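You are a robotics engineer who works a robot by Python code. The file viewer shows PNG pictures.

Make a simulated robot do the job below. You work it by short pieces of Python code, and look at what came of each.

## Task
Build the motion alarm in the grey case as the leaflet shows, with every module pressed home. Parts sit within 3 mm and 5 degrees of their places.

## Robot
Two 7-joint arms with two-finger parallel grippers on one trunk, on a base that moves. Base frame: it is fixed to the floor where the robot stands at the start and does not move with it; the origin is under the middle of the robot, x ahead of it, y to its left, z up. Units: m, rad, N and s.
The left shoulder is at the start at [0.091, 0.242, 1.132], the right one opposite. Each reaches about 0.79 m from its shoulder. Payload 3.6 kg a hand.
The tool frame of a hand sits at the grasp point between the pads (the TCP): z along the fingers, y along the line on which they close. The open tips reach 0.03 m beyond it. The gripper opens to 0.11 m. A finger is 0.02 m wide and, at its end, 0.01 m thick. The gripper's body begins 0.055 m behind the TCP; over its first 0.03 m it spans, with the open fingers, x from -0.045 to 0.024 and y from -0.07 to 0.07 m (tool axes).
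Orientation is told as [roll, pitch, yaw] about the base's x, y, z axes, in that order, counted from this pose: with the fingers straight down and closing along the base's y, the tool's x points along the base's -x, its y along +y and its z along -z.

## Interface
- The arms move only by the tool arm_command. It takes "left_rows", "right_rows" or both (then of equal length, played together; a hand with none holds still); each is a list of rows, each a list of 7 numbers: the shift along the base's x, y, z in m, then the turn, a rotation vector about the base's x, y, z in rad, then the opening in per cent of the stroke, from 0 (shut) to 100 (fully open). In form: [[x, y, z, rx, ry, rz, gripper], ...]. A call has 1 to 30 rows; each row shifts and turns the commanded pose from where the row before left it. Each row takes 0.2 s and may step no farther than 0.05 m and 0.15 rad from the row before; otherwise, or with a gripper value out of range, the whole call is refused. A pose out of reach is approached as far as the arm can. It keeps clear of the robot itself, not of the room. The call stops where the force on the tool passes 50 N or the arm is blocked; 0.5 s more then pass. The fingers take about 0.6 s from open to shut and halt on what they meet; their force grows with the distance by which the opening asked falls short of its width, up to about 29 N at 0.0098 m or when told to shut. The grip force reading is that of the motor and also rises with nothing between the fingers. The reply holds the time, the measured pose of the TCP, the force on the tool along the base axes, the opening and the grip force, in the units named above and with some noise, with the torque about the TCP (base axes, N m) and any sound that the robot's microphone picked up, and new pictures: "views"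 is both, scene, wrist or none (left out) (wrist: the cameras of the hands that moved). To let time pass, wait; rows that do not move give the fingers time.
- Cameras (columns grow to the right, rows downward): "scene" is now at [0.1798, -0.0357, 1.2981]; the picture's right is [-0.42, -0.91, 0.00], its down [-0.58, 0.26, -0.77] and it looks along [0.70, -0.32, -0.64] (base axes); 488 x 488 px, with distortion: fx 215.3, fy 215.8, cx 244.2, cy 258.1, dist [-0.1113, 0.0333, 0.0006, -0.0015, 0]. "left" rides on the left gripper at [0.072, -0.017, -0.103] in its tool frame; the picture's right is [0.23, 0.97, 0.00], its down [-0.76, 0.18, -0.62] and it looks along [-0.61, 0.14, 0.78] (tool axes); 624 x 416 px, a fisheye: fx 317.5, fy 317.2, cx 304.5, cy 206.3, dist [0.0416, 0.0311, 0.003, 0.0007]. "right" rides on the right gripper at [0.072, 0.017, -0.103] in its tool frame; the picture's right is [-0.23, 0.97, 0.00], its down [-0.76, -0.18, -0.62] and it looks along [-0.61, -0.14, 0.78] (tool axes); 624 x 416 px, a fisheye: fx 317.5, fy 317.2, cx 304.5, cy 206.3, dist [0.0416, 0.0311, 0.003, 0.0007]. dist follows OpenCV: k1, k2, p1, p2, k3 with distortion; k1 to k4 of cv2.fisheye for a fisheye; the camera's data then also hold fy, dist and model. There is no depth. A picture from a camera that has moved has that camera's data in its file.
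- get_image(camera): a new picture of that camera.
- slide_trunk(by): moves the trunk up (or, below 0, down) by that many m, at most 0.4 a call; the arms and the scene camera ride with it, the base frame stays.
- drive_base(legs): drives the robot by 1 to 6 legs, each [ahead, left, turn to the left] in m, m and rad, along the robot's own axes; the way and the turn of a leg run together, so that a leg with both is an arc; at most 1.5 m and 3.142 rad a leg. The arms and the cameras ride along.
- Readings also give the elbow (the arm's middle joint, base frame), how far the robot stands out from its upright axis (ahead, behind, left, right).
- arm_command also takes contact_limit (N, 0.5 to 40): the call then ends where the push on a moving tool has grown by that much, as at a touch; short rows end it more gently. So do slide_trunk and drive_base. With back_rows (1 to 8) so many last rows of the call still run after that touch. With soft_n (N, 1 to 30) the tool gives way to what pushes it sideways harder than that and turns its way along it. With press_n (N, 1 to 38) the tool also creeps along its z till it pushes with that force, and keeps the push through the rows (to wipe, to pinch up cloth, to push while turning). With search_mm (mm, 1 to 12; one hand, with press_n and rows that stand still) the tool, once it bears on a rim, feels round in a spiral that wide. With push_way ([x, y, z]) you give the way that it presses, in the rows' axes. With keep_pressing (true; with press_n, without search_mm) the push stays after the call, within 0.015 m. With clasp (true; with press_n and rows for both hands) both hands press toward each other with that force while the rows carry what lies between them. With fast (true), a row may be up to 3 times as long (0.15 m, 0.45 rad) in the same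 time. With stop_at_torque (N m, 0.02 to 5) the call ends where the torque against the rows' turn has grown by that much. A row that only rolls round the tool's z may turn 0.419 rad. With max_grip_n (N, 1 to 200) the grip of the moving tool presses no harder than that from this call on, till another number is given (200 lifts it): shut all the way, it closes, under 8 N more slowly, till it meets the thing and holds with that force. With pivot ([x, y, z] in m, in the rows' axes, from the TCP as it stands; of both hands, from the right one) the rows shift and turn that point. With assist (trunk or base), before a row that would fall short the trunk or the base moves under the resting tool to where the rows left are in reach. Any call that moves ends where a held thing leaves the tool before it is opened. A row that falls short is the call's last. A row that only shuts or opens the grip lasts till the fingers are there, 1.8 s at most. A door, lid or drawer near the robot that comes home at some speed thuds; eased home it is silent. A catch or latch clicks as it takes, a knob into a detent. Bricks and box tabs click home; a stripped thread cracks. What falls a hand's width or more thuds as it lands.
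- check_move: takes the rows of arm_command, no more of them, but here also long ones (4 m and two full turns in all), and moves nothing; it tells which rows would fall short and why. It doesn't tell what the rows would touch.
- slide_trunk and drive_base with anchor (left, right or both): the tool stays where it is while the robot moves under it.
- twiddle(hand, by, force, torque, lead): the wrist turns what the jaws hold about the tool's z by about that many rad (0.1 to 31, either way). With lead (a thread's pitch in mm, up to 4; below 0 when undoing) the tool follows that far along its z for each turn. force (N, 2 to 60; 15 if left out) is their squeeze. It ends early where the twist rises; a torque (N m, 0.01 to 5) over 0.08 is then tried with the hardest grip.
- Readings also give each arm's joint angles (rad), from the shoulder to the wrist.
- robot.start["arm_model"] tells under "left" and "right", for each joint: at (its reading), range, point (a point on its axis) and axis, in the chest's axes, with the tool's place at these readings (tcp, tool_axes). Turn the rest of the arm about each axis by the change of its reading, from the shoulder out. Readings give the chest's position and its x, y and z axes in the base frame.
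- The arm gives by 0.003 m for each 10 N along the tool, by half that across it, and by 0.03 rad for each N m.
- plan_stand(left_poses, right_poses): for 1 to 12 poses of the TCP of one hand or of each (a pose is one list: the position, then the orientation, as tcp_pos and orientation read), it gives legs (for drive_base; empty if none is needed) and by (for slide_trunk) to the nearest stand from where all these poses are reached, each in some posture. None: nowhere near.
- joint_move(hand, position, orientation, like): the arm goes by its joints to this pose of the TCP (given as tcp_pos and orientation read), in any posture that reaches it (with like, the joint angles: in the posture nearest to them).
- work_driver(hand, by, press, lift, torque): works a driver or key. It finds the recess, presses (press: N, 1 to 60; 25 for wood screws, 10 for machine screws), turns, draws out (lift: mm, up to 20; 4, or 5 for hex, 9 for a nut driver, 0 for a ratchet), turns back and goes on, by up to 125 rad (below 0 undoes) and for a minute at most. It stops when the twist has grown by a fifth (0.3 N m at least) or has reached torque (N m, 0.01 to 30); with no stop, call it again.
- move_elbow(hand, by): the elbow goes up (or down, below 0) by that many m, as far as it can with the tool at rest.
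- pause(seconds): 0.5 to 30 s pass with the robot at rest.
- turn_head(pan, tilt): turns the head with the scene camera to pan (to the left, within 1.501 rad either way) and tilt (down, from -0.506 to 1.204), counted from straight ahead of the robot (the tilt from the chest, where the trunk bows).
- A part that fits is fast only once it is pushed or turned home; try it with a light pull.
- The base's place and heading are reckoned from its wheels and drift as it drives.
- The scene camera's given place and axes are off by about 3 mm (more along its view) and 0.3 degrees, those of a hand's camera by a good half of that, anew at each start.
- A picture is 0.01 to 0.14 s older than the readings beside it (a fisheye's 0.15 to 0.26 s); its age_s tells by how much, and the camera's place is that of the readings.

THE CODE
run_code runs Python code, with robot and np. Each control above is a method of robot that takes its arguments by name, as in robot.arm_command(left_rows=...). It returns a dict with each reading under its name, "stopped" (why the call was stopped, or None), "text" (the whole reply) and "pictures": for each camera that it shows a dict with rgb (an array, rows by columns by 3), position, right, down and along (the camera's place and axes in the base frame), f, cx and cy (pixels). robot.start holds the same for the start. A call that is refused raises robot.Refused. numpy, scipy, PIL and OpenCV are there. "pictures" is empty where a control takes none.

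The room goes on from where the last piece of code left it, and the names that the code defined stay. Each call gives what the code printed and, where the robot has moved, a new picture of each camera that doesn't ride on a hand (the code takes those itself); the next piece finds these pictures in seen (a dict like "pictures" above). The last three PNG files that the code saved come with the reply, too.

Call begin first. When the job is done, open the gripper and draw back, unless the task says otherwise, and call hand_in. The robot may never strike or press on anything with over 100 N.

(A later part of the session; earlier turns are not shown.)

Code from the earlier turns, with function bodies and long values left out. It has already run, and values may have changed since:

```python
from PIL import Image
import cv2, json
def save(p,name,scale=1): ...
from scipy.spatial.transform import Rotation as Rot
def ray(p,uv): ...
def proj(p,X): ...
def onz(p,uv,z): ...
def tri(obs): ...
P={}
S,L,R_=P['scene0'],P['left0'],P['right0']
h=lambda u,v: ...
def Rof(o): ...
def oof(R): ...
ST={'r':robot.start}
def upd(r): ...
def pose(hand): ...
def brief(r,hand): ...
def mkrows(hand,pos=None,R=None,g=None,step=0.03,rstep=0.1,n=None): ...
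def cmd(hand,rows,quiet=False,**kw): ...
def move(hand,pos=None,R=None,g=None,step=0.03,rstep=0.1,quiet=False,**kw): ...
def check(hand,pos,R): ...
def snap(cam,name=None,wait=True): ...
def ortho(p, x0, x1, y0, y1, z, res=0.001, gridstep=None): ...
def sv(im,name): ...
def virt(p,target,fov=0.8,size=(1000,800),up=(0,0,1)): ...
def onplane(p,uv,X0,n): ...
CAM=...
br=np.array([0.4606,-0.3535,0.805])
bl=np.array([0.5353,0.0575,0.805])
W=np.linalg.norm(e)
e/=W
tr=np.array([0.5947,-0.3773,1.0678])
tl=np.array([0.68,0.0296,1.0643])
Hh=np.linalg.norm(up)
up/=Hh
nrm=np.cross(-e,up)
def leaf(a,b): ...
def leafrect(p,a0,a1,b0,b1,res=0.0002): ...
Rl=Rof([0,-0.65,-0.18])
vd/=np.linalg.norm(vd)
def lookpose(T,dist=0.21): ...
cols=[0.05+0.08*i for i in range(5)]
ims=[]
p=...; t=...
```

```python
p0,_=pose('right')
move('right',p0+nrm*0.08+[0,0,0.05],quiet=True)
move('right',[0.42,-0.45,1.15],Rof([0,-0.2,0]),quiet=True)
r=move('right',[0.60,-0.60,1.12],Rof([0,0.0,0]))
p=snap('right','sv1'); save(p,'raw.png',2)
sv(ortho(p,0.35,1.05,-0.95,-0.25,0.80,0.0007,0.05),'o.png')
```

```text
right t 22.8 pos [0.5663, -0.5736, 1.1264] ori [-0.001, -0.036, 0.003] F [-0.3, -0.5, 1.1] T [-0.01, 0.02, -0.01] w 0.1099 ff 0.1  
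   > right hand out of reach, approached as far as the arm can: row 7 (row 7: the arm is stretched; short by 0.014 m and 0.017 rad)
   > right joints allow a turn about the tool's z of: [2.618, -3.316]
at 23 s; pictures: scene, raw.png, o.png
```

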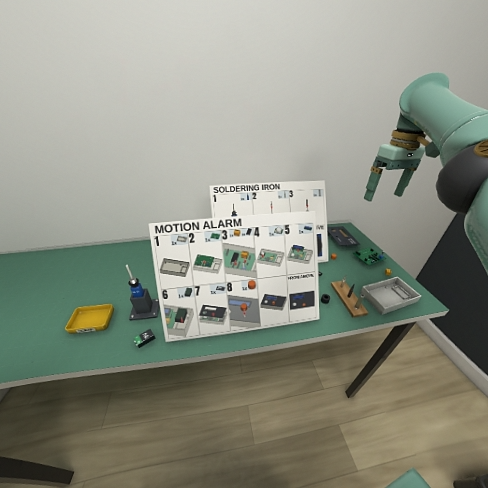

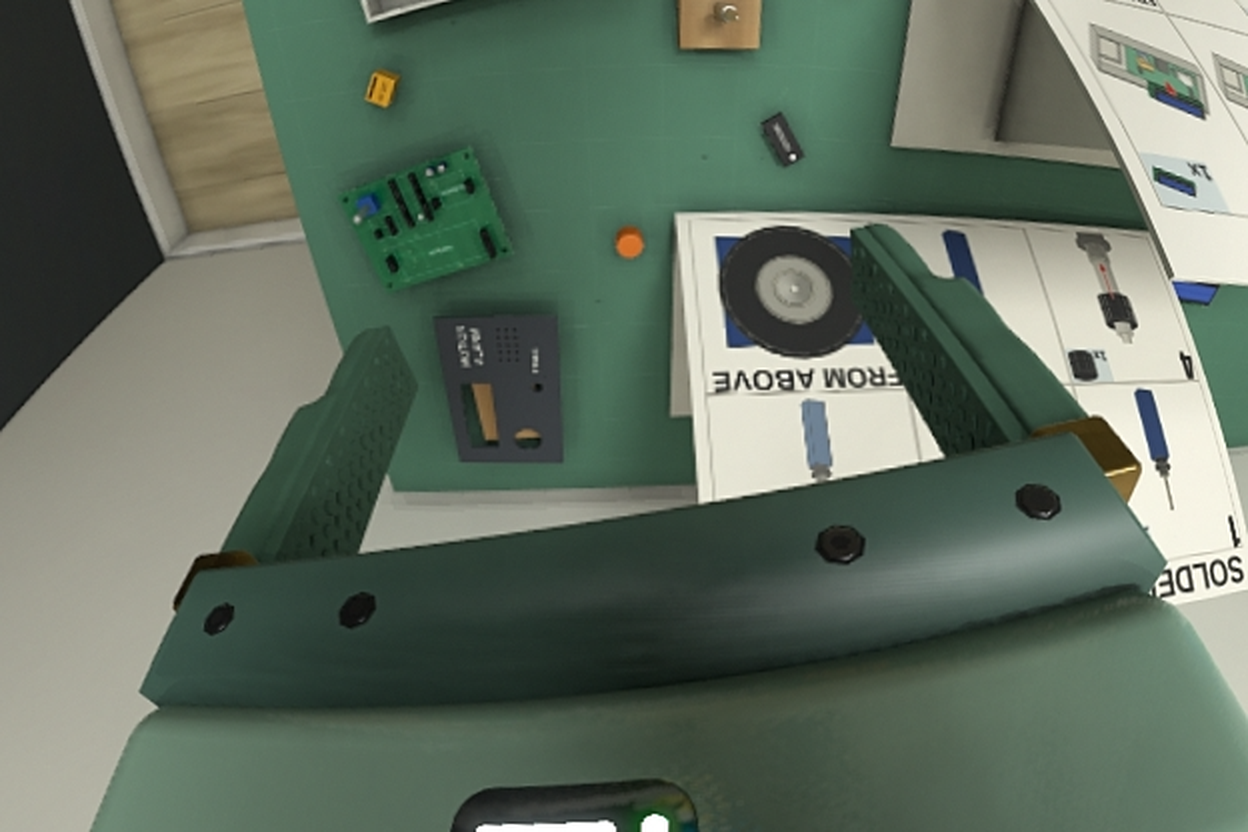

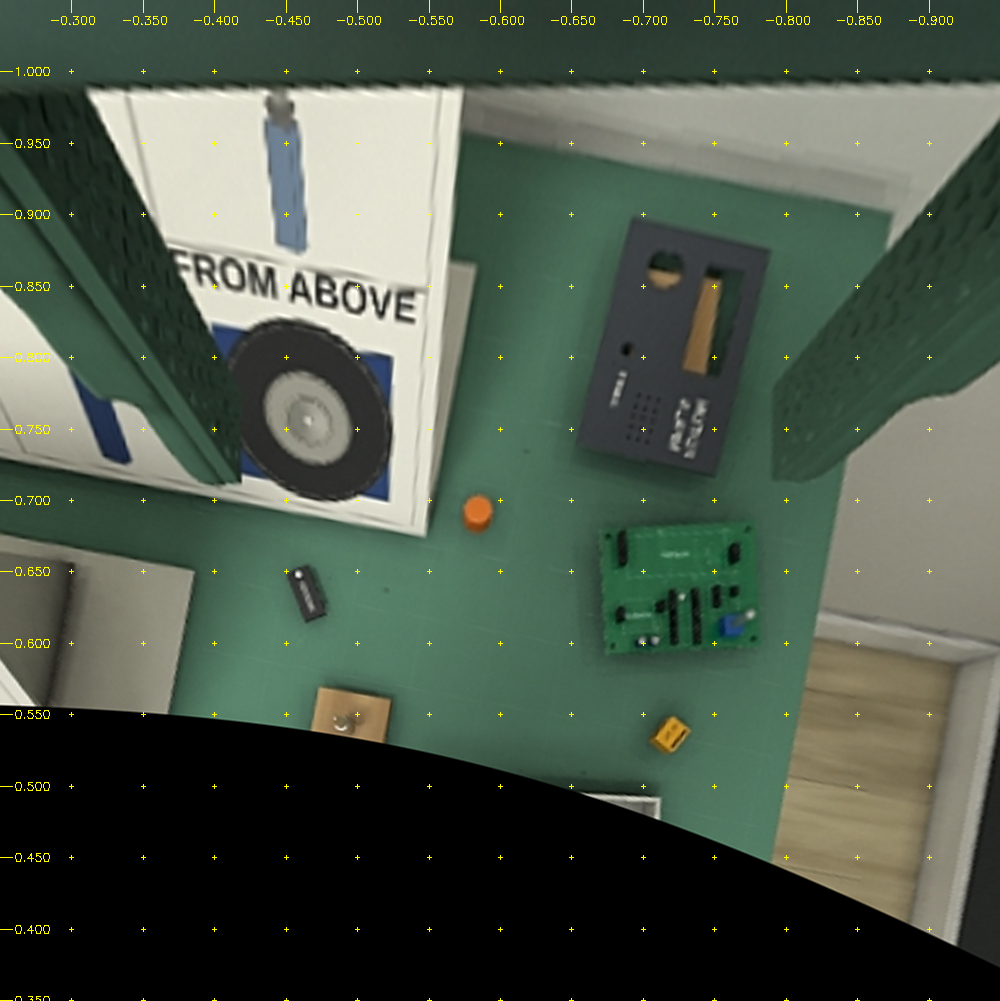

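```python
move('right',[0.42,-0.52,1.15],Rof([0,0,0]),quiet=True)
print(onz(P['sv1'],h(1195,293),0.81))
check('left',[0.62,0.08,1.2],Rof([0,-0.1,-0.6]))
r=move('left',[0.62,0.08,1.2],Rof([0,-0.1,-0.6]))
p=snap('left','sv2'); save(p,'raw.png',2)
sv(ortho(p,0.45,1.2,-0.45,0.4,0.80,0.0008,0.05),'o.png')
```

```text
[ 0.8207 -0.0592  0.81  ]
left hand would fall short: row 2, 3, 4 (row 2: joint 7 at its end (1 is at the shoulder); short by 0.07 m and 0.122 rad; another posture of the arm reaches the last pose; with assist the robot looks for a place from which the rows are in reach)
left t 26.5 pos [0.4142, 0.2392, 1.1636] ori [-0.009, -0.033, -0.162] F [0.0, -0.2, 0.7] T [-0.02, -0.01, -0.01] w 0.11 ff 0.1  
   > left hand out of reach, approached as far as the arm can: row 4 (row 4: joint 7 at its end (1 is at the shoulder); short by 0.009 m and 0.017 rad)
   > left joints allow a turn about the tool's z of: [0.0, -5.934]
at 27 s; pictures: scene, raw.png, o.png
```

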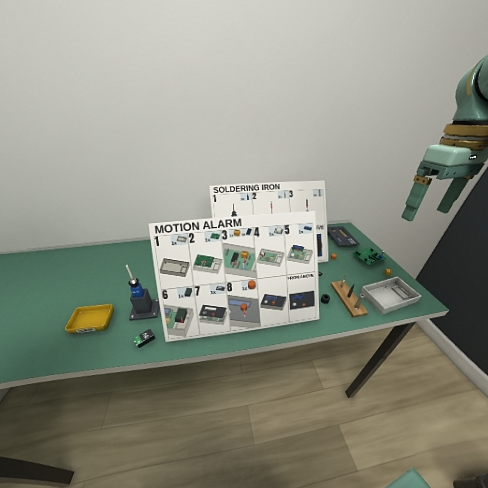

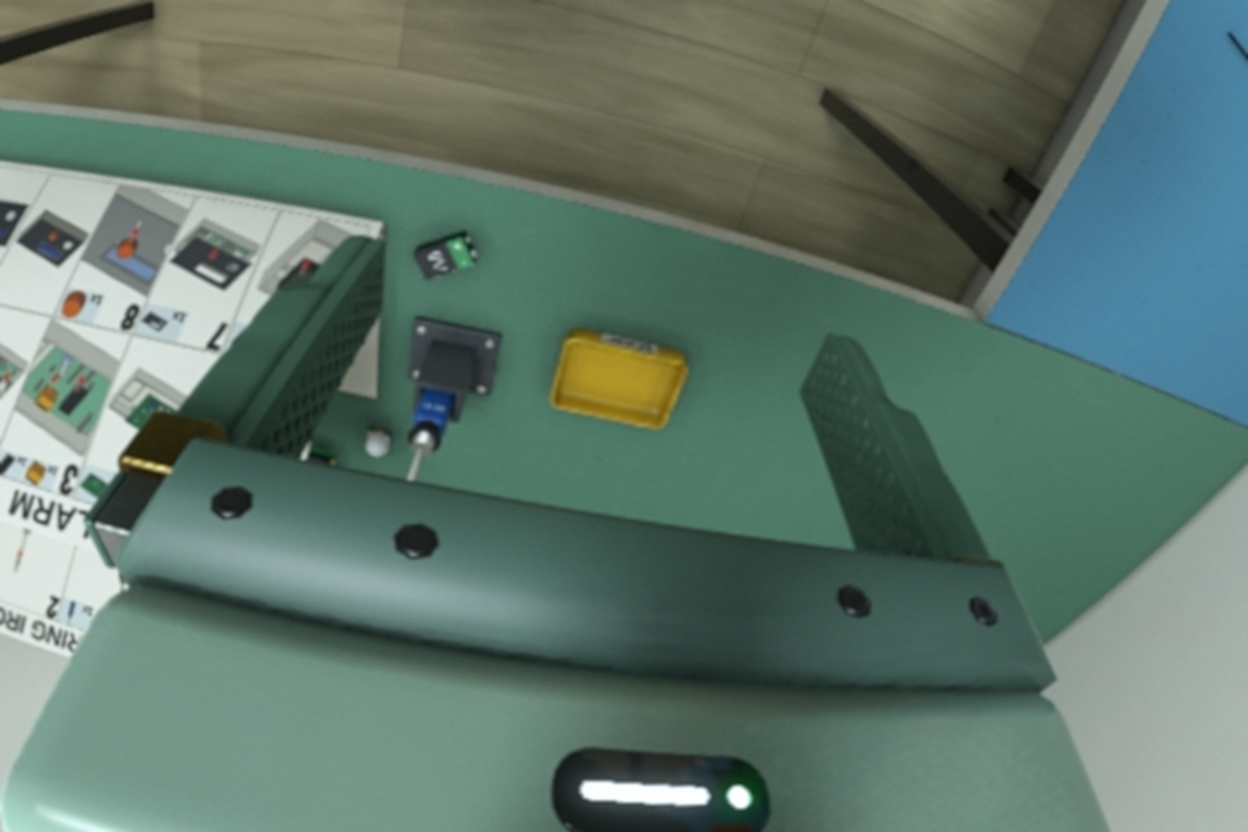

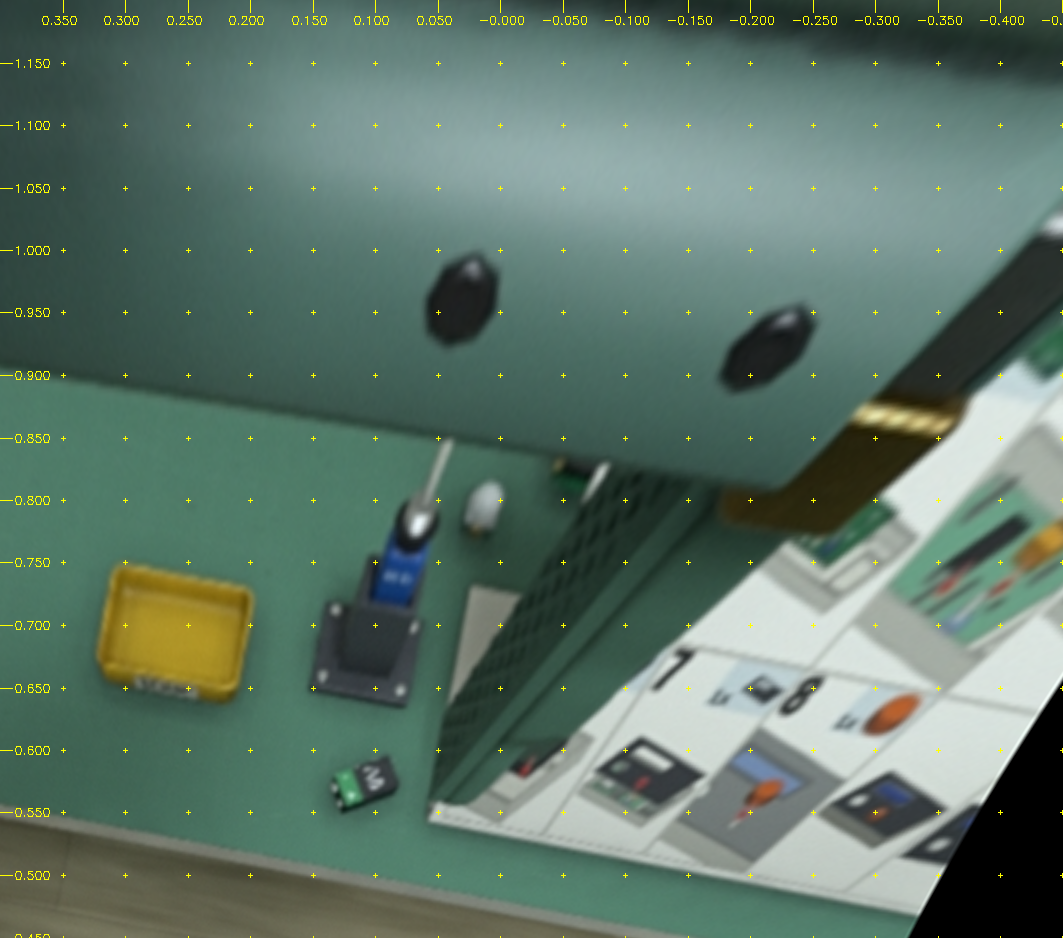

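```python
print('floor corner',onz(R_,h(210,340),0.0), onz(R_,h(100,30),0.0), 'legs',onz(R_,h(475,85),0.0),onz(R_,h(1140,65),0.0))
r=upd(robot.turn_head(pan=-1.2,tilt=0.9)); p=r['pictures']['scene']; P['h1']=p; save(p,'a.png',2)
r=upd(robot.turn_head(pan=0.0,tilt=1.2)); p=r['pictures']['scene']; P['h2']=p; save(p,'b.png',2)
r=upd(robot.turn_head(pan=1.0,tilt=0.7)); p=r['pictures']['scene']; P['h3']=p; save(p,'c.png',2)
```

```text
floor corner [ 0.7706 -1.6223  0.    ] [ 0.0025 -1.4755  0.    ] legs [ 0.4002 -0.7396  0.    ] [0.5572 0.661  0.    ]
at 32 s; pictures: scene, a.png, b.png, c.png
```

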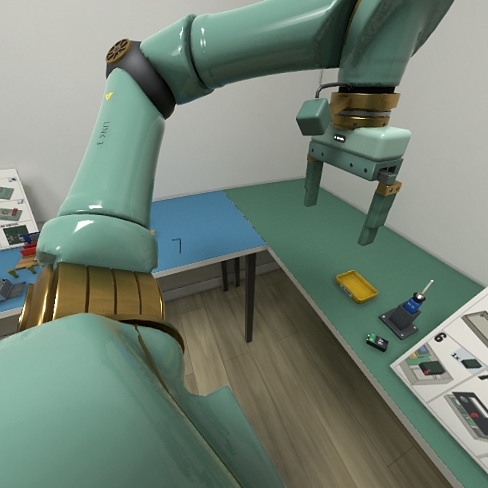

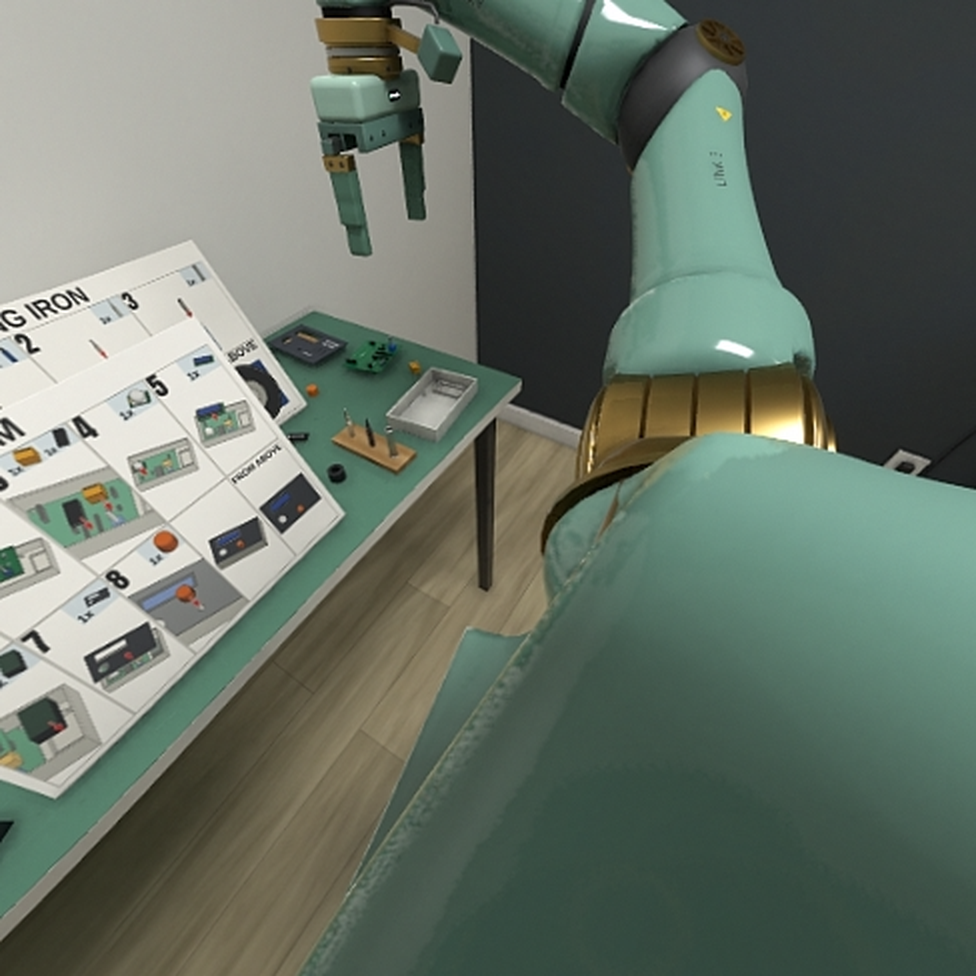

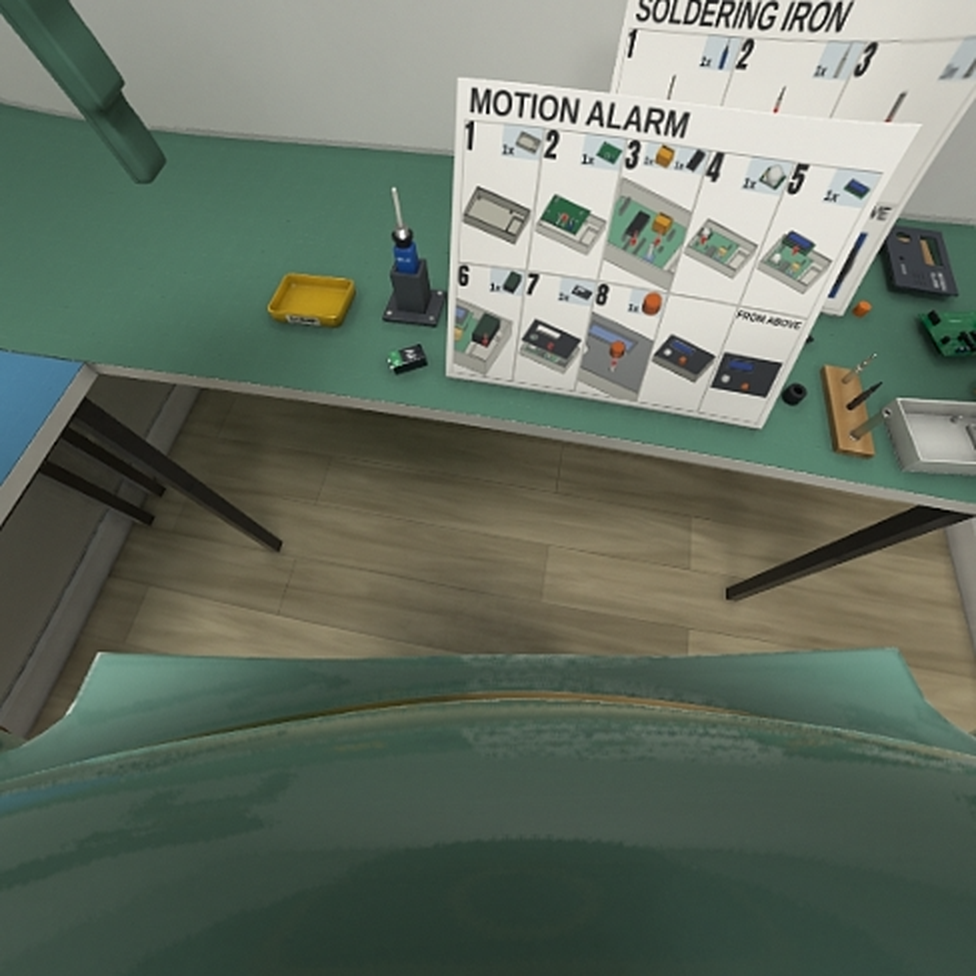

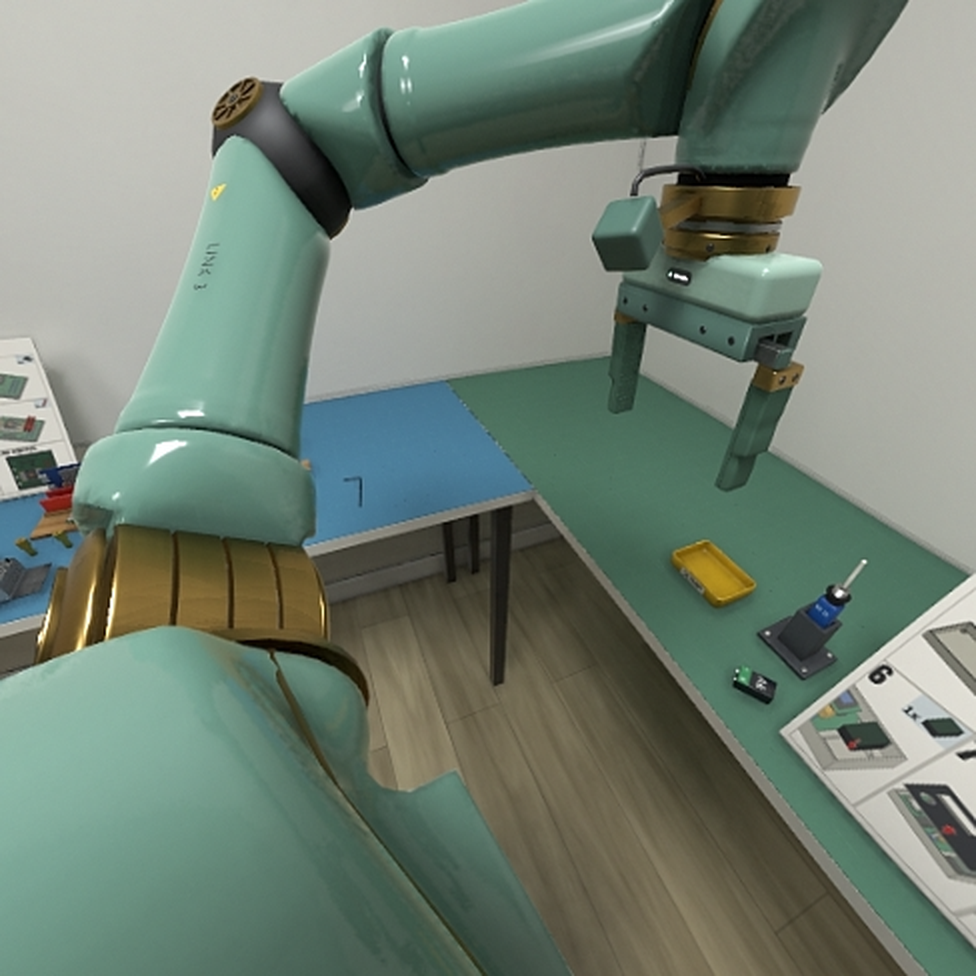

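```python
move('left',[0.42,0.26,1.12],Rof([0,0,1.5]),quiet=True,rstep=0.14)
move('left',[0.42,0.26,1.10],Rof([0,0,3.0]),quiet=True,rstep=0.14)
r=move('left',[0.40,0.26,1.05],Rof([0,-0.1,3.9]),rstep=0.14)
print(r['text'])
p=snap('left','self1'); Image.fromarray(p['rgb'][::-1,::-1]).resize((1248,832),Image.LANCZOS).save('a.png')
```

```text
left t 39.6 pos [0.4006, 0.2598, 1.0496] ori [0.002, -0.096, -2.385] F [-0.5, -1.0, 0.5] T [-0.02, -0.02, -0.01] w 0.11 ff 0.0  
   > left joints allow a turn about the tool's z of: [4.189, -1.92]
time: 39.6
left_tcp_pos: [0.4006, 0.2598, 1.0496]
left_orientation: [0.002, -0.096, -2.385]
left_wrist_force: [-0.5, -1.0, 0.5]
left_wrist_torque: [-0.02, -0.02, -0.01]
left_gripper_width: 0.11
left_finger_force: 0.0
left_joint angles: [2.248, 1.087, -1.759, 2.135, -1.826, 1.997, 1.143]
left_elbow: [0.2434, 0.5053, 1.2014]
right_tcp_pos: [0.4207, -0.5189, 1.1514]
right_orientation: [-0.003, 0.005, -0.001]
right_wrist_force: [0.0, 0.3, 0.9]
right_wrist_torque: [-0.02, 0.0, 0.0]
right_gripper_width: 0.1099
right_finger_force: 0.0
right_joint angles: [-0.148, 1.897, 0.7, 1.504, 2.836, -2.475, 1.119]
right_elbow: [0.1521, -0.532, 1.235]
left joints allow a turn about the tool's z of: [4.189, -1.92]
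trunk travel left (down, up): [-0.248, 0.515]
robot x, y, heading: [-0.0024, 0.0014, 0.004]
stands out: [0.479, 0.27, 0.572, 0.599]
chest position: [0.0727, 0.0012, 1.1365]
chest axes: [[0.9805, 0.0, -0.1964], [0.0, 1.0, 0.0002], [0.1964, -0.0002, 0.9805]]
head pan, tilt: [1.002, 0.702]
at 40 s; pictures: scene, a.png
```

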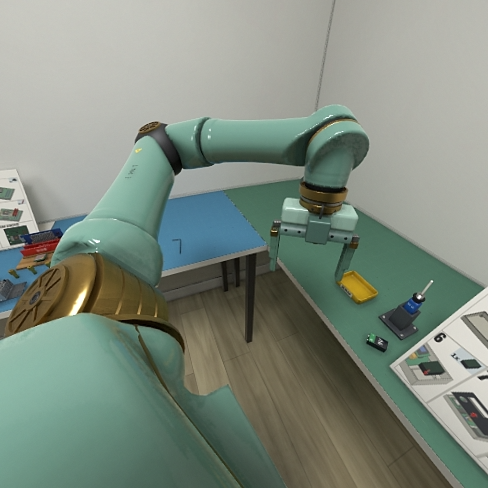

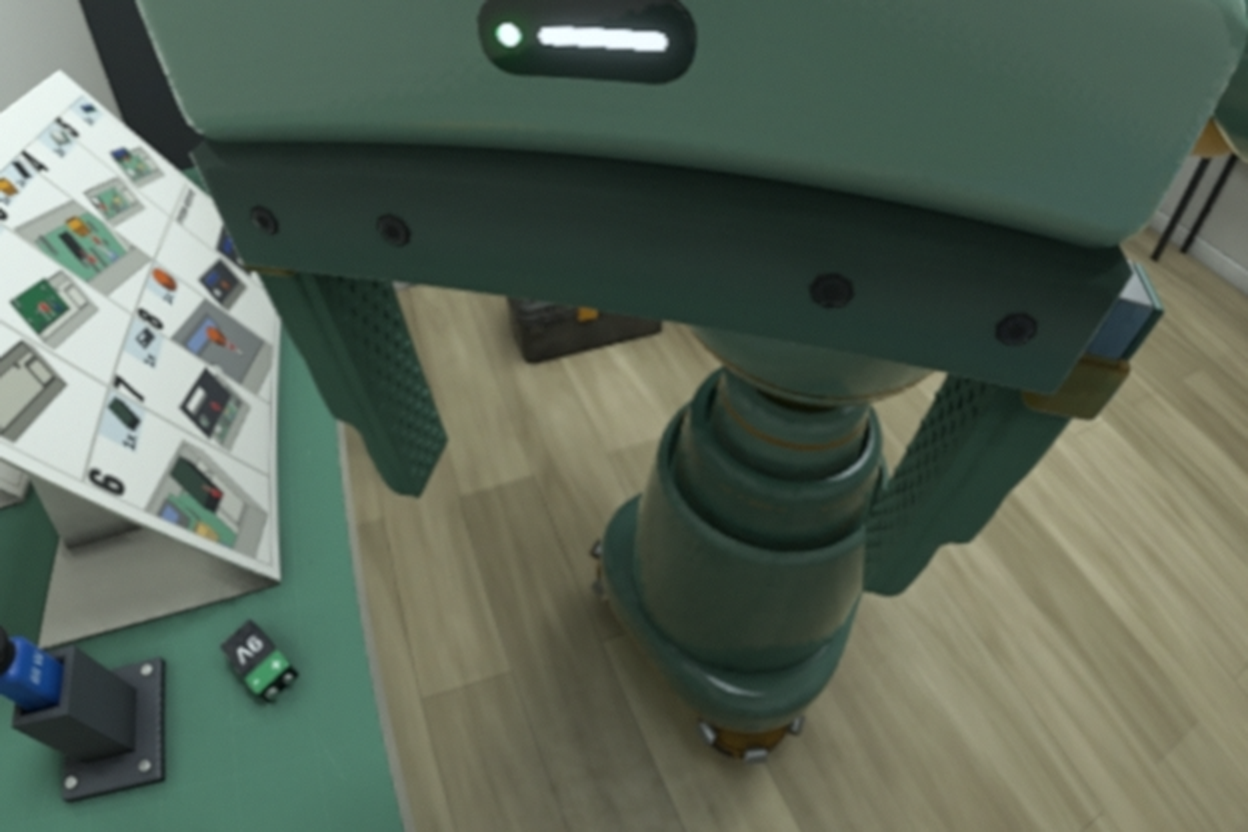

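```python
p=P['self1']; hf=lambda u,v:np.array([623.25-u/2,415.25-v/2])
print('toolbox',onz(p,hf(527,362),0),onz(p,hf(661,333),0))
print('wheel L',onz(p,hf(750,757),0.05),'wheel R',onz(p,hf(595,575),0.05))
print('table edge',onz(p,hf(405,820),0.8),onz(p,hf(345,450),0.8))
for uv in [(636,540),(662,450),(690,410),(718,385),(695,330),(800,398)]:
    d=ray(p,hf(*uv)); o=p['position']; s=-np.dot(o[:2],d[:2])/np.dot(d[:2],d[:2]); X=o+s*d; print(uv,'r',np.hypot(*X[:2]),'z',X[2])
AM=robot.start['arm_model']
def fk(hand,q,chest=None,full=False):
    m=AM[hand]; T=np.eye(4); pts=[]
    for i in range(7):
        Rm=Rot.from_rotvec(np.array(m['axis'][i])/np.linalg.norm(m['axis'][i])*(q[i]-m['at'][i])).as_matrix(); pt=np.array(m['point'][i])
        pts.append(T[:3,:3]@pt+T[:3,3])
        Ti=np.eye(4); Ti[:3,:3]=Rm; Ti[:3,3]=pt-Rm@pt; T=T@Ti
    tcp=T[:3,:3]@np.array(m['tcp'])+T[:3,3]; Rt=T[:3,:3]@np.array(m['tool_axes']).T
    if chest is None: chest=(np.array(ST['r']['chest position']),np.array(ST['r']['chest axes']).T)
    c,C=chest
    if full: return c+C@tcp, C@Rt, np.array([c+C@x for x in pts])
    return c+C@tcp, C@Rt
for hand in ('left','right'):
    t,Rt,pts=fk(hand,ST['r'][hand+'_joint angles'],full=True); print(t,oof(Rt)); print(pts)
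print(robot.plan_stand(right_poses=[[0.78,0.015,0.83,0,0,0],[0.83,-0.07,0.83,0,0,0],[0.83,-0.07,1.1,0,0,0]])['text'])
print(robot.plan_stand(left_poses=[[0.78,0.015,0.83,0,0,0],[0.83,-0.07,0.83,0,0,0],[0.83,-0.07,1.1,0,0,0]])['text'])
print(robot.plan_stand(right_poses=[[0.45,-0.63,0.83,0,0,0],[0.80,-0.72,0.83,0,0,0],[0.8,-0.72,0.95,0,0,0]])['text'])
```

```text
toolbox [-0.0393 -0.9201  0.    ] [-0.4246 -0.8268  0.    ]
wheel L [0.1272 0.2267 0.05  ] wheel R [ 0.1556 -0.226   0.05  ]
table edge [0.5192 0.2313 0.8   ] [ 0.4651 -0.0349  0.8   ]
(636, 540) r 0.17889790304346584 z 0.3308943748280071
(662, 450) r 0.1495499686522469 z 0.5316615194972318
(690, 410) r 0.11941458089983045 z 0.6012086702872453
(718, 385) r 0.09018647336413435 z 0.642714260468721
(695, 330) r 0.12340312095510653 z 0.7243231046335283
(800, 398) r 0.007238717256481349 z 0.6429536952282096
[0.4015 0.2611 1.0502] [ 0.0028 -0.0954 -2.3836]
[[0.0918 0.1752 1.1329]
 [0.0918 0.2432 1.1328]
 [0.1303 0.3261 1.1527]
 [0.2452 0.5065 1.2061]
 [0.3153 0.4421 1.2227]
 [0.4144 0.274  1.2392]
 [0.4106 0.2702 1.1845]]
[ 0.4215 -0.517   1.1507] [-0.0023  0.0044 -0.002 ]
[[ 0.0918 -0.1722  1.1329]
 [ 0.0918 -0.2402  1.1329]
 [ 0.1019 -0.3289  1.1611]
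 [ 0.1526 -0.5297  1.2361]
 [ 0.2398 -0.5446  1.2752]
 [ 0.4222 -0.5165  1.3407]
 [ 0.422  -0.5167  1.2857]]
legs: [[0.3, 0.075, 0.0]]
by: 0.0
legs: [[0.3, -0.225, 0.0]]
by: 0.0
legs: [[0.3, -0.3, 0.0], [0.0, 0.0, 0.262]]
by: 0.1
at 40 s; pictures: scene
```

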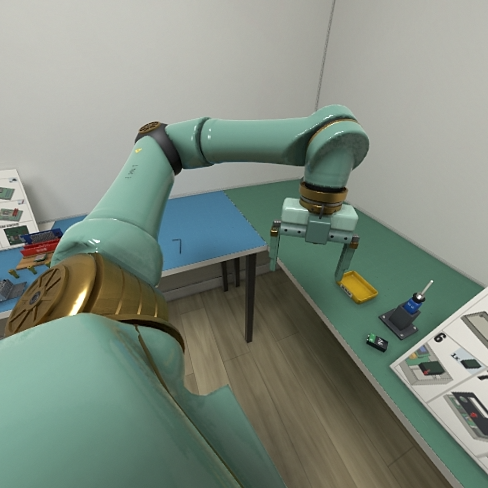

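```python
move('left',[0.33,0.27,1.17],Rof([0,0,2.0]),quiet=True,rstep=0.14)
r=move('left',[0.31,0.25,1.17],Rof([0,0,0.6]),rstep=0.14)
move('right',[0.36,-0.40,1.15],Rof([0,0,0]))
def drive_to(x,y,hd,**kw):
    x0,y0,h0=ST['r']['robot x, y, heading']
    d=np.array([x-x0,y-y0]); c,s=np.cos(h0),np.sin(h0)
    legs=[]
    if np.linalg.norm(d)>0.003: legs.append([float(c*d[0]+s*d[1]),float(-s*d[0]+c*d[1]),0.0])
    if abs(hd-h0)>0.01: legs.append([0.0,0.0,float(hd-h0)])
    r=upd(robot.drive_base(legs=legs,**kw)); print('base',r['robot x, y, heading'],'stopped',r['stopped'],'chest',r['chest position']); brief(r,'right'); return r
upd(robot.turn_head(pan=-0.5,tilt=0.9))
r=drive_to(0.122,-0.277,-0.18)
```

```text
left t 45.7 pos [0.3089, 0.2512, 1.1697] ori [-0.004, -0.001, 0.602] F [0.0, 1.0, 1.0] T [0.0, 0.01, 0.02] w 0.11 ff 0.0  
   > left joints allow a turn about the tool's z of: [0.873, -5.236]
right t 47.2 pos [0.3673, -0.4158, 1.1488] ori [-0.005, -0.004, 0.0] F [-0.9, -0.1, 0.2] T [0.01, 0.01, 0.01] w 0.1099 ff 0.1  
   > right hand out of reach, approached as far as the arm can: row 5 (row 5: joint 5 at its end (1 is at the shoulder); short by 0.017 m and 0.0 rad)
   > right joints allow a turn about the tool's z of: [2.094, -4.014]
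base [0.1247, -0.2828, -0.182] stopped None chest [0.1923, -0.2929, 1.135]
right t 52.0 pos [0.4081, -0.7552, 1.1489] ori [-0.004, -0.004, -0.183] F [-0.1, -0.6, -0.6] T [-0.04, 0.02, 0.01] w 0.1099 ff 0.1
at 52 s; pictures: scene
```

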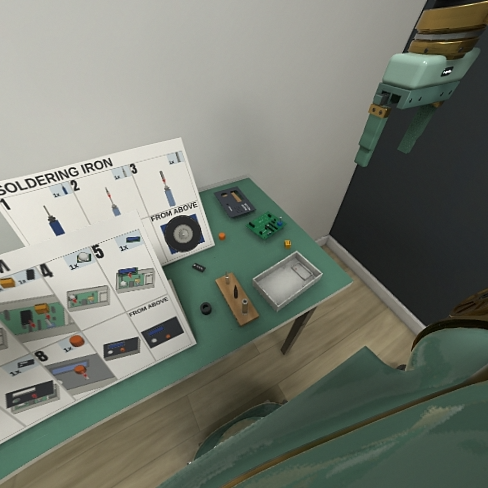

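```python
from scipy.optimize import least_squares
def ik(hand,pos,R,q0,w=0.0,chest=None,qref=None):
    rng=np.array(AM[hand]['range'])
    if qref is None: qref=q0
    def f(q):
        t,Rt=fk(hand,q,chest)
        return np.r_[(t-pos)*10,Rot.from_matrix(Rt@R.T).as_rotvec(),w*(q-qref)]
    s=least_squares(f,np.clip(q0,rng[:,0]+1e-3,rng[:,1]-1e-3),bounds=(rng[:,0],rng[:,1]),max_nfev=60)
    return s.x,np.linalg.norm(s.fun[:6])
def margin(hand,q,n=6):
    rng=np.array(AM[hand]['range']); return np.minimum(q-rng[:,0],rng[:,1]-q)[:n].min()
def postures(hand,pos,R,N=40,chest=None,show=12):
    rng=np.array(AM[hand]['range']); out=[]; rs=np.random.RandomState(0)
    for i in range(N):
        q,e_=ik(hand,np.array(pos),R,rs.uniform(rng[:,0],rng[:,1]),chest=chest)
        if e_<2e-3: out.append((margin(hand,q),q,fk(hand,q,chest,True)[2][3]))
    out.sort(key=lambda x:-x[0])
    for m,q,el in out[:show]: print(round(m,2),np.round(q,2),'elbow',np.round(el,3))
    return out
print(ST['r']['right_joint angles'],ST['r']['right_elbow'])
o1=postures('right',[0.45,-0.62,0.85],Rof([0,0,0]),60,show=20)
print()
o2=postures('right',[0.64,-0.72,0.85],Rof([0,0,0]),40)
```

```text
[0.354, 2.129, 0.152, 1.953, 2.861, -2.0, 1.063] [0.1214, -0.7922, 1.3012]
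0.25 [-0.85  2.21  0.58  2.26  1.76 -1.12  1.33] elbow [ 0.305 -0.804  1.21 ]
0.25 [ 1.2   1.15 -1.27  2.26  1.86 -1.87  1.49] elbow [ 0.249 -0.827  1.057]
0.25 [ 1.09  1.13 -1.14  2.26  1.87 -1.94  1.51] elbow [ 0.245 -0.824  1.043]
0.25 [ 0.62  0.91 -0.55  2.26  2.04 -2.47  1.7 ] elbow [ 0.228 -0.786  0.956]
0.25 [ 0.66  0.95 -0.61  2.26  2.   -2.39  1.66] elbow [ 0.23  -0.793  0.967]
0.25 [ 0.9   1.08 -0.91  2.26  1.91 -2.09  1.55] elbow [ 0.238 -0.816  1.015]
0.25 [ 1.59  1.16 -1.71  2.26 -2.32  1.66 -2.7 ] elbow [ 0.261 -0.831  1.1  ]
0.25 [ 1.48  1.17 -1.58  2.26 -2.36  1.72 -2.74] elbow [ 0.257 -0.831  1.088]
0.25 [ 1.05  1.12 -1.09  2.26 -2.56  1.97 -2.92] elbow [ 0.244 -0.823  1.038]
0.25 [ 1.05  1.12 -1.09  2.26 -2.56  1.97 -2.92] elbow [ 0.244 -0.823  1.038]
0.25 [ 1.25  1.16 -1.32  2.26 -2.46  1.84 -2.82] elbow [ 0.25  -0.828  1.063]
0.25 [ 0.57  0.85 -0.47  2.26  2.11 -2.61  1.77] elbow [ 0.227 -0.774  0.939]
0.24 [ 0.57  0.85 -0.46  2.26  2.11 -2.62  1.77] elbow [ 0.227 -0.774  0.939]
0.24 [ 0.57  0.85 -0.46  2.26  2.11 -2.62  1.78] elbow [ 0.227 -0.774  0.939]
0.23 [ 0.94  1.09 -0.96  2.26 -2.63  2.06 -2.98] elbow [ 0.24  -0.818  1.021]
0.14 [-0.69  2.43  0.33  2.26 -1.81  0.8  -2.3 ] elbow [ 0.334 -0.765  1.262]
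0.13 [-0.69  2.44  0.32  2.26 -1.8   0.8  -2.3 ] elbow [ 0.335 -0.763  1.264]
0.09 [ 0.53  0.79 -0.4   2.26  2.21 -2.78  1.87] elbow [ 0.226 -0.762  0.925]
0.02 [ 0.52  0.77 -0.38  2.26  2.84  2.84  2.51] elbow [ 0.225 -0.758  0.92 ]
0.0 [ 0.52  0.78 -0.39  2.26  2.86  2.82  2.53] elbow [ 0.225 -0.759  0.921]

0.76 [ 1.23  0.71 -0.92  1.28  1.82 -2.1   0.94] elbow [ 0.354 -0.758  1.017]
0.76 [ 1.22  0.71 -0.91  1.28  1.82 -2.11  0.94] elbow [ 0.354 -0.757  1.015]
0.75 [ 1.21  0.7  -0.89  1.28  1.81 -2.12  0.94] elbow [ 0.354 -0.756  1.014]
0.71 [ 1.19  0.69 -0.85  1.28  1.8  -2.15  0.95] elbow [ 0.354 -0.753  1.008]
0.71 [ 1.19  0.69 -0.84  1.28  1.8  -2.15  0.95] elbow [ 0.354 -0.753  1.007]
0.61 [ 1.53  0.8  -1.47  1.28 -2.25  1.75  2.9 ] elbow [ 0.358 -0.776  1.077]
0.43 [ 1.04  0.54 -0.49  1.28  1.69 -2.43  1.  ] elbow [ 0.359 -0.72   0.968]
0.32 [ 1.01  0.47 -0.36  1.28  1.64 -2.54  1.02] elbow [ 0.363 -0.704  0.956]
0.22 [ 1.05 -0.11  0.51  1.28  1.55  2.64  1.36] elbow [ 0.418 -0.559  0.946]
0.17 [ 0.97  0.36 -0.18  1.28  1.57 -2.69  1.03] elbow [ 0.371 -0.678  0.942]
0.16 [ 0.97  0.35 -0.17  1.28  2.4   2.7   1.87] elbow [ 0.372 -0.676  0.941]
0.16 [ 2.02 -0.24  2.38  1.28  0.72  1.15  1.88] elbow [ 0.475 -0.534  1.189]
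at 52 s; pictures: none, as the robot has not moved
```

```python
QR=[1.5,1.1,-1.5,2.0,1.85,-1.7,1.4]
r=upd(robot.joint_move(hand='right',position=[0.47,-0.66,1.08],orientation=[0,0,0],like=QR)); brief(r,'right'); print(r['right_joint angles'],r['right_elbow'])
r=move('right',[0.47,-0.63,0.95],Rof([0,0,0])); print(r['right_joint angles'],r['right_elbow'])
p=snap('right','c1'); 
def show(p,name='raw.png',s=2,box=None):
    im=Image.fromarray(p['rgb'])
    if box: im=im.crop(box)
    im.resize((int(im.width*s),int(im.height*s)),Image.LANCZOS).save(name)
show(p)
sv(ortho(p,0.38,0.58,-0.76,-0.5,0.80,0.00025,0.02),'o.png')
```

```text
right t 55.5 pos [0.4696, -0.6599, 1.0794] ori [-0.002, -0.001, 0.004] F [-0.3, -0.3, -0.1] T [0.02, -0.02, 0.0] w 0.1099 ff 0.0  
[2.18, 1.176, -1.595, 2.08, 2.707, -2.264, 1.573] [0.2504, -0.8331, 1.1973]
right t 56.9 pos [0.4703, -0.6295, 0.9505] ori [-0.002, 0.004, -0.008] F [-0.3, -1.0, -0.5] T [-0.03, 0.03, 0.03] w 0.1099 ff 0.1  
   > right joints allow a turn about the tool's z of: [1.571, -5.061]
[1.812, 1.162, -1.609, 2.222, 2.203, -1.904, 1.496] [0.2659, -0.8339, 1.1424]
at 57 s; pictures: scene, raw.png, o.png
```

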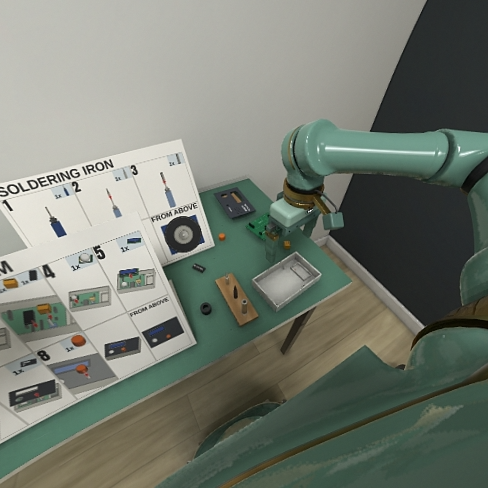

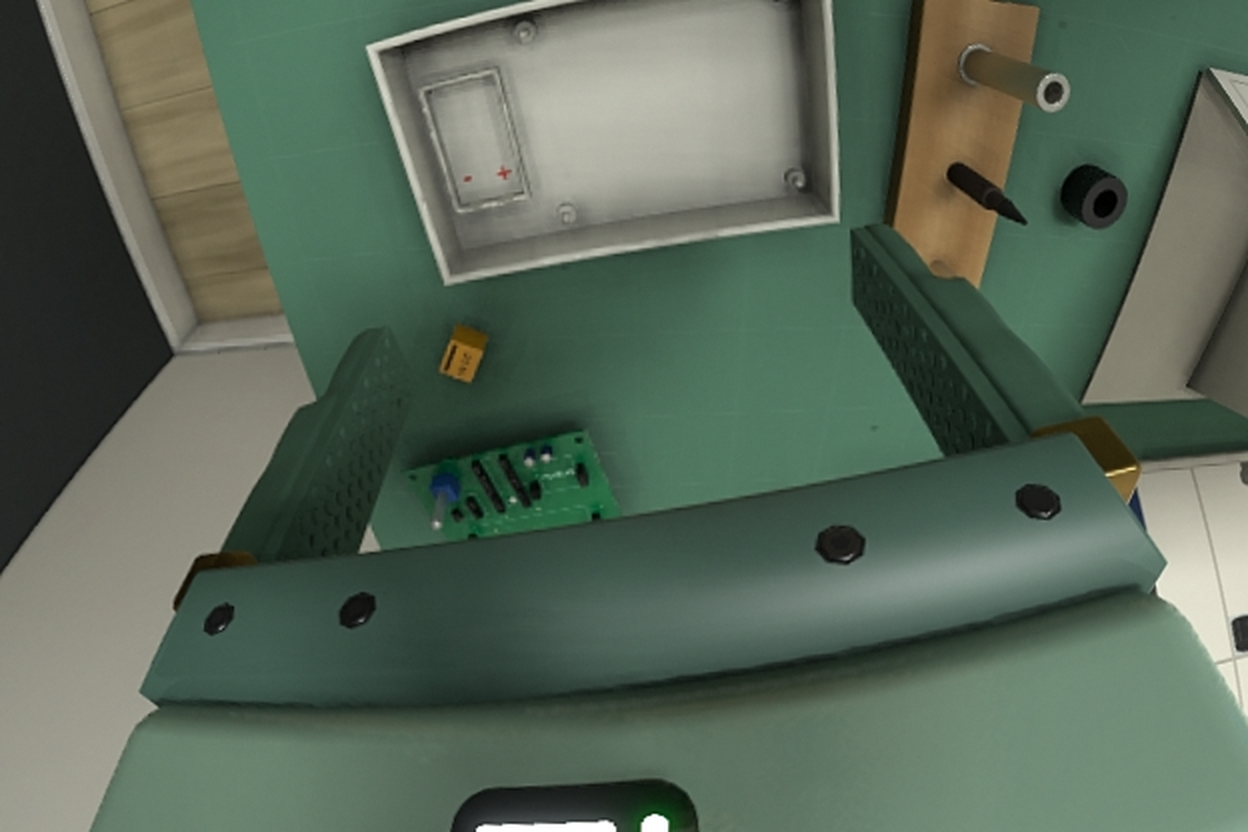

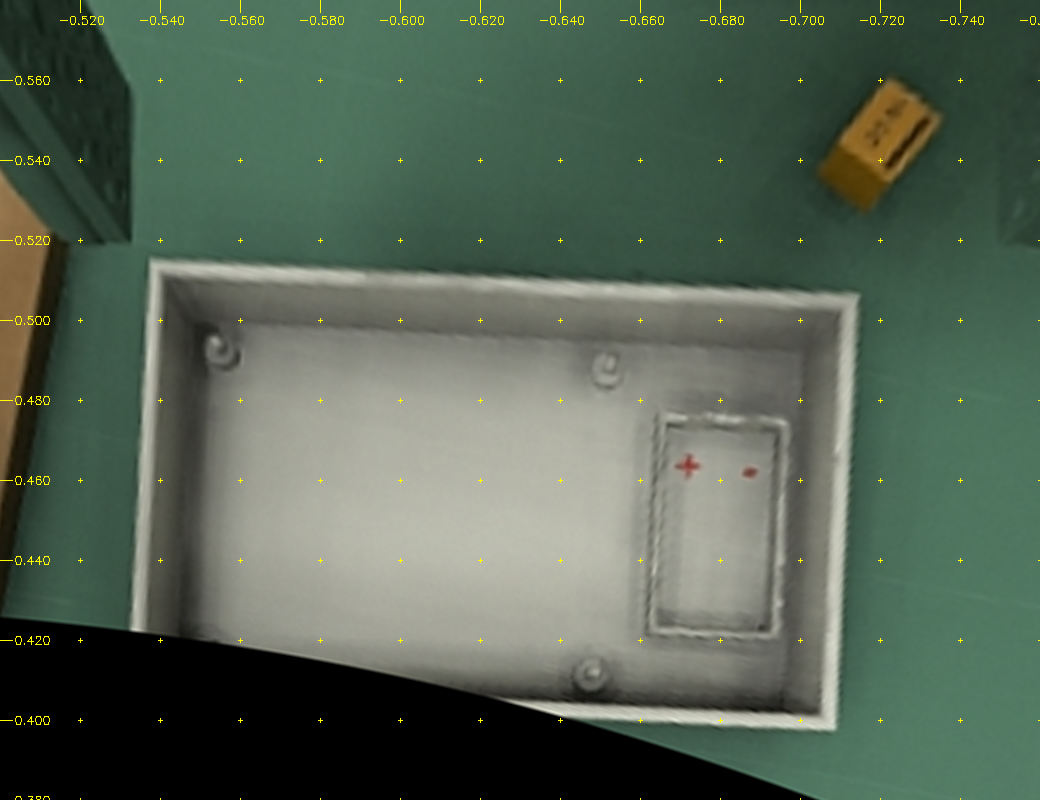

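```python
A=[]
for i in range(8):
    r=robot.pause(seconds=0.5); g=robot.get_image(camera='right'); p=g['pictures']['right']
    A.append(np.r_[r['right_tcp_pos'],r['right_orientation'],p['position'],p['along']])
A=np.array(A); print(A.std(0)*1000); print(g.keys()); print(g['text'][:300])
print(A[:3])
for yaw,pos in [(1.57,[0.455,-0.63,0.95]),(3.0,[0.455,-0.63,0.95]),(-1.3,[0.455,-0.63,0.95])]:
    check('right',pos,Rof([0,0,yaw]))
```

```text
[0.0331 0.     0.     0.     0.     0.     0.     0.     0.     0.
 0.0661 0.0331]
dict_keys(['stopped', 'text', 'taken', 'pictures'])
taken
[[ 0.4716 -0.6305  0.9517  0.001   0.002  -0.008   0.3997 -0.6115  1.0535
   0.6053 -0.147  -0.7823]
 [ 0.4715 -0.6305  0.9517  0.001   0.002  -0.008   0.3997 -0.6115  1.0535
   0.6053 -0.1468 -0.7824]
 [ 0.4715 -0.6305  0.9517  0.001   0.002  -0.008   0.3997 -0.6115  1.0535
   0.6053 -0.1468 -0.7823]]
every row is in reach
every row is in reach
every row is in reach
at 62 s; pictures: scene
```

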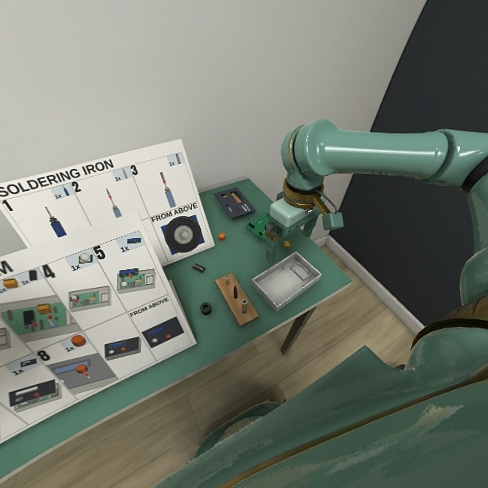

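```python
def snap(cam,name=None,wait=0.8):
    if wait: upd(robot.pause(seconds=wait))
    p=dict(robot.get_image(camera=cam)['pictures'][cam])
    if cam in('left','right'): p['tcp'],p['Rt']=pose(cam); p['w']=ST['r'][cam+'_gripper_width']; p['q']=ST['r'][cam+'_joint angles']
    p['cam']=cam
    if name: P[name]=p
    return p
def Rz(a): return Rot.from_euler('z',a).as_matrix()
cc=np.array([0.453,-0.624,0])
views=[(0,0.02,0.94,0),(0,0.04,1.0,0),(-0.7,0.03,0.96,0),(-1.35,0.03,0.96,0),(0.0,-0.0,0.94,0.35),(0.8,0.03,0.96,0),(1.57,0.03,0.96,0),(2.3,0.03,0.96,0),(3.1,0.02,0.94,0),(3.1,0.04,1.0,0),(1.57,0.0,0.97,0.3)]
ims=[]
for i,(yaw,back,z,pitch) in enumerate(views):
    pos=cc+Rz(yaw)@np.array([-back,-0.005,0])+[0,0,z]
    r=move('right',pos,Rof([0,pitch,yaw]),quiet=True,rstep=0.14)
    if r['stopped']: break
    p=snap('right','k%d'%i); ims.append(p['rgb']); print(i,p['tcp'],oof(p['Rt']),np.round(p['q'],2))
ims.append(ims[0]*0)
sv(np.vstack([np.hstack(ims[j*3:j*3+3]) for j in range(4)]),'a.png')
```

```text
0 [ 0.4327 -0.6282  0.9382] [ 0.004 -0.002  0.003] [ 1.78  1.26 -1.61  2.36  2.14 -1.87  1.51]
1 [ 0.4127 -0.6297  1.001 ] [ 0.    -0.001 -0.005] [ 1.96  1.3  -1.56  2.41  2.44 -2.05  1.63]
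2 [ 0.4256 -0.6074  0.9605] [ 0.001  0.    -0.696] [ 1.91  1.21 -1.67  2.41  2.23 -1.89  2.32]
3 [ 0.4424 -0.5963  0.9584] [-0.006 -0.001 -1.349] [ 1.97  1.13 -1.75  2.36  2.22 -1.84  2.96]
4 [ 0.4546 -0.63    0.9406] [ 0.005  0.351 -0.003] [ 1.78  1.04 -1.66  2.03  2.57 -2.17  1.58]
5 [ 0.4351 -0.6493  0.9623] [-0.003 -0.003  0.802] [ 1.62  1.3  -1.35  2.33  2.27 -2.03  0.72]
6 [ 0.4572 -0.6543  0.9592] [ 0.    -0.001  1.566] [ 1.53  1.24 -1.26  2.24  2.27 -2.08 -0.06]
7 [ 0.4777 -0.6425  0.9593] [0.001 0.002 2.304] [ 1.46  1.15 -1.17  2.18  2.29 -2.16 -0.72]
8 [ 0.473  -0.62    0.9385] [-0.001  0.     3.1  ] [ 1.31  1.09 -1.07  2.23  2.25 -2.21 -1.42]
9 [ 0.4931 -0.6202  1.0024] [-0.001  0.     3.1  ] [ 1.56  1.04 -1.13  2.13  2.5  -2.34 -1.33]
10 [ 0.4575 -0.6235  0.9687] [0.    0.305 1.57 ] [ 1.89  1.01 -1.66  2.32  2.33 -2.28  0.37]
at 88 s; pictures: scene, a.png
```

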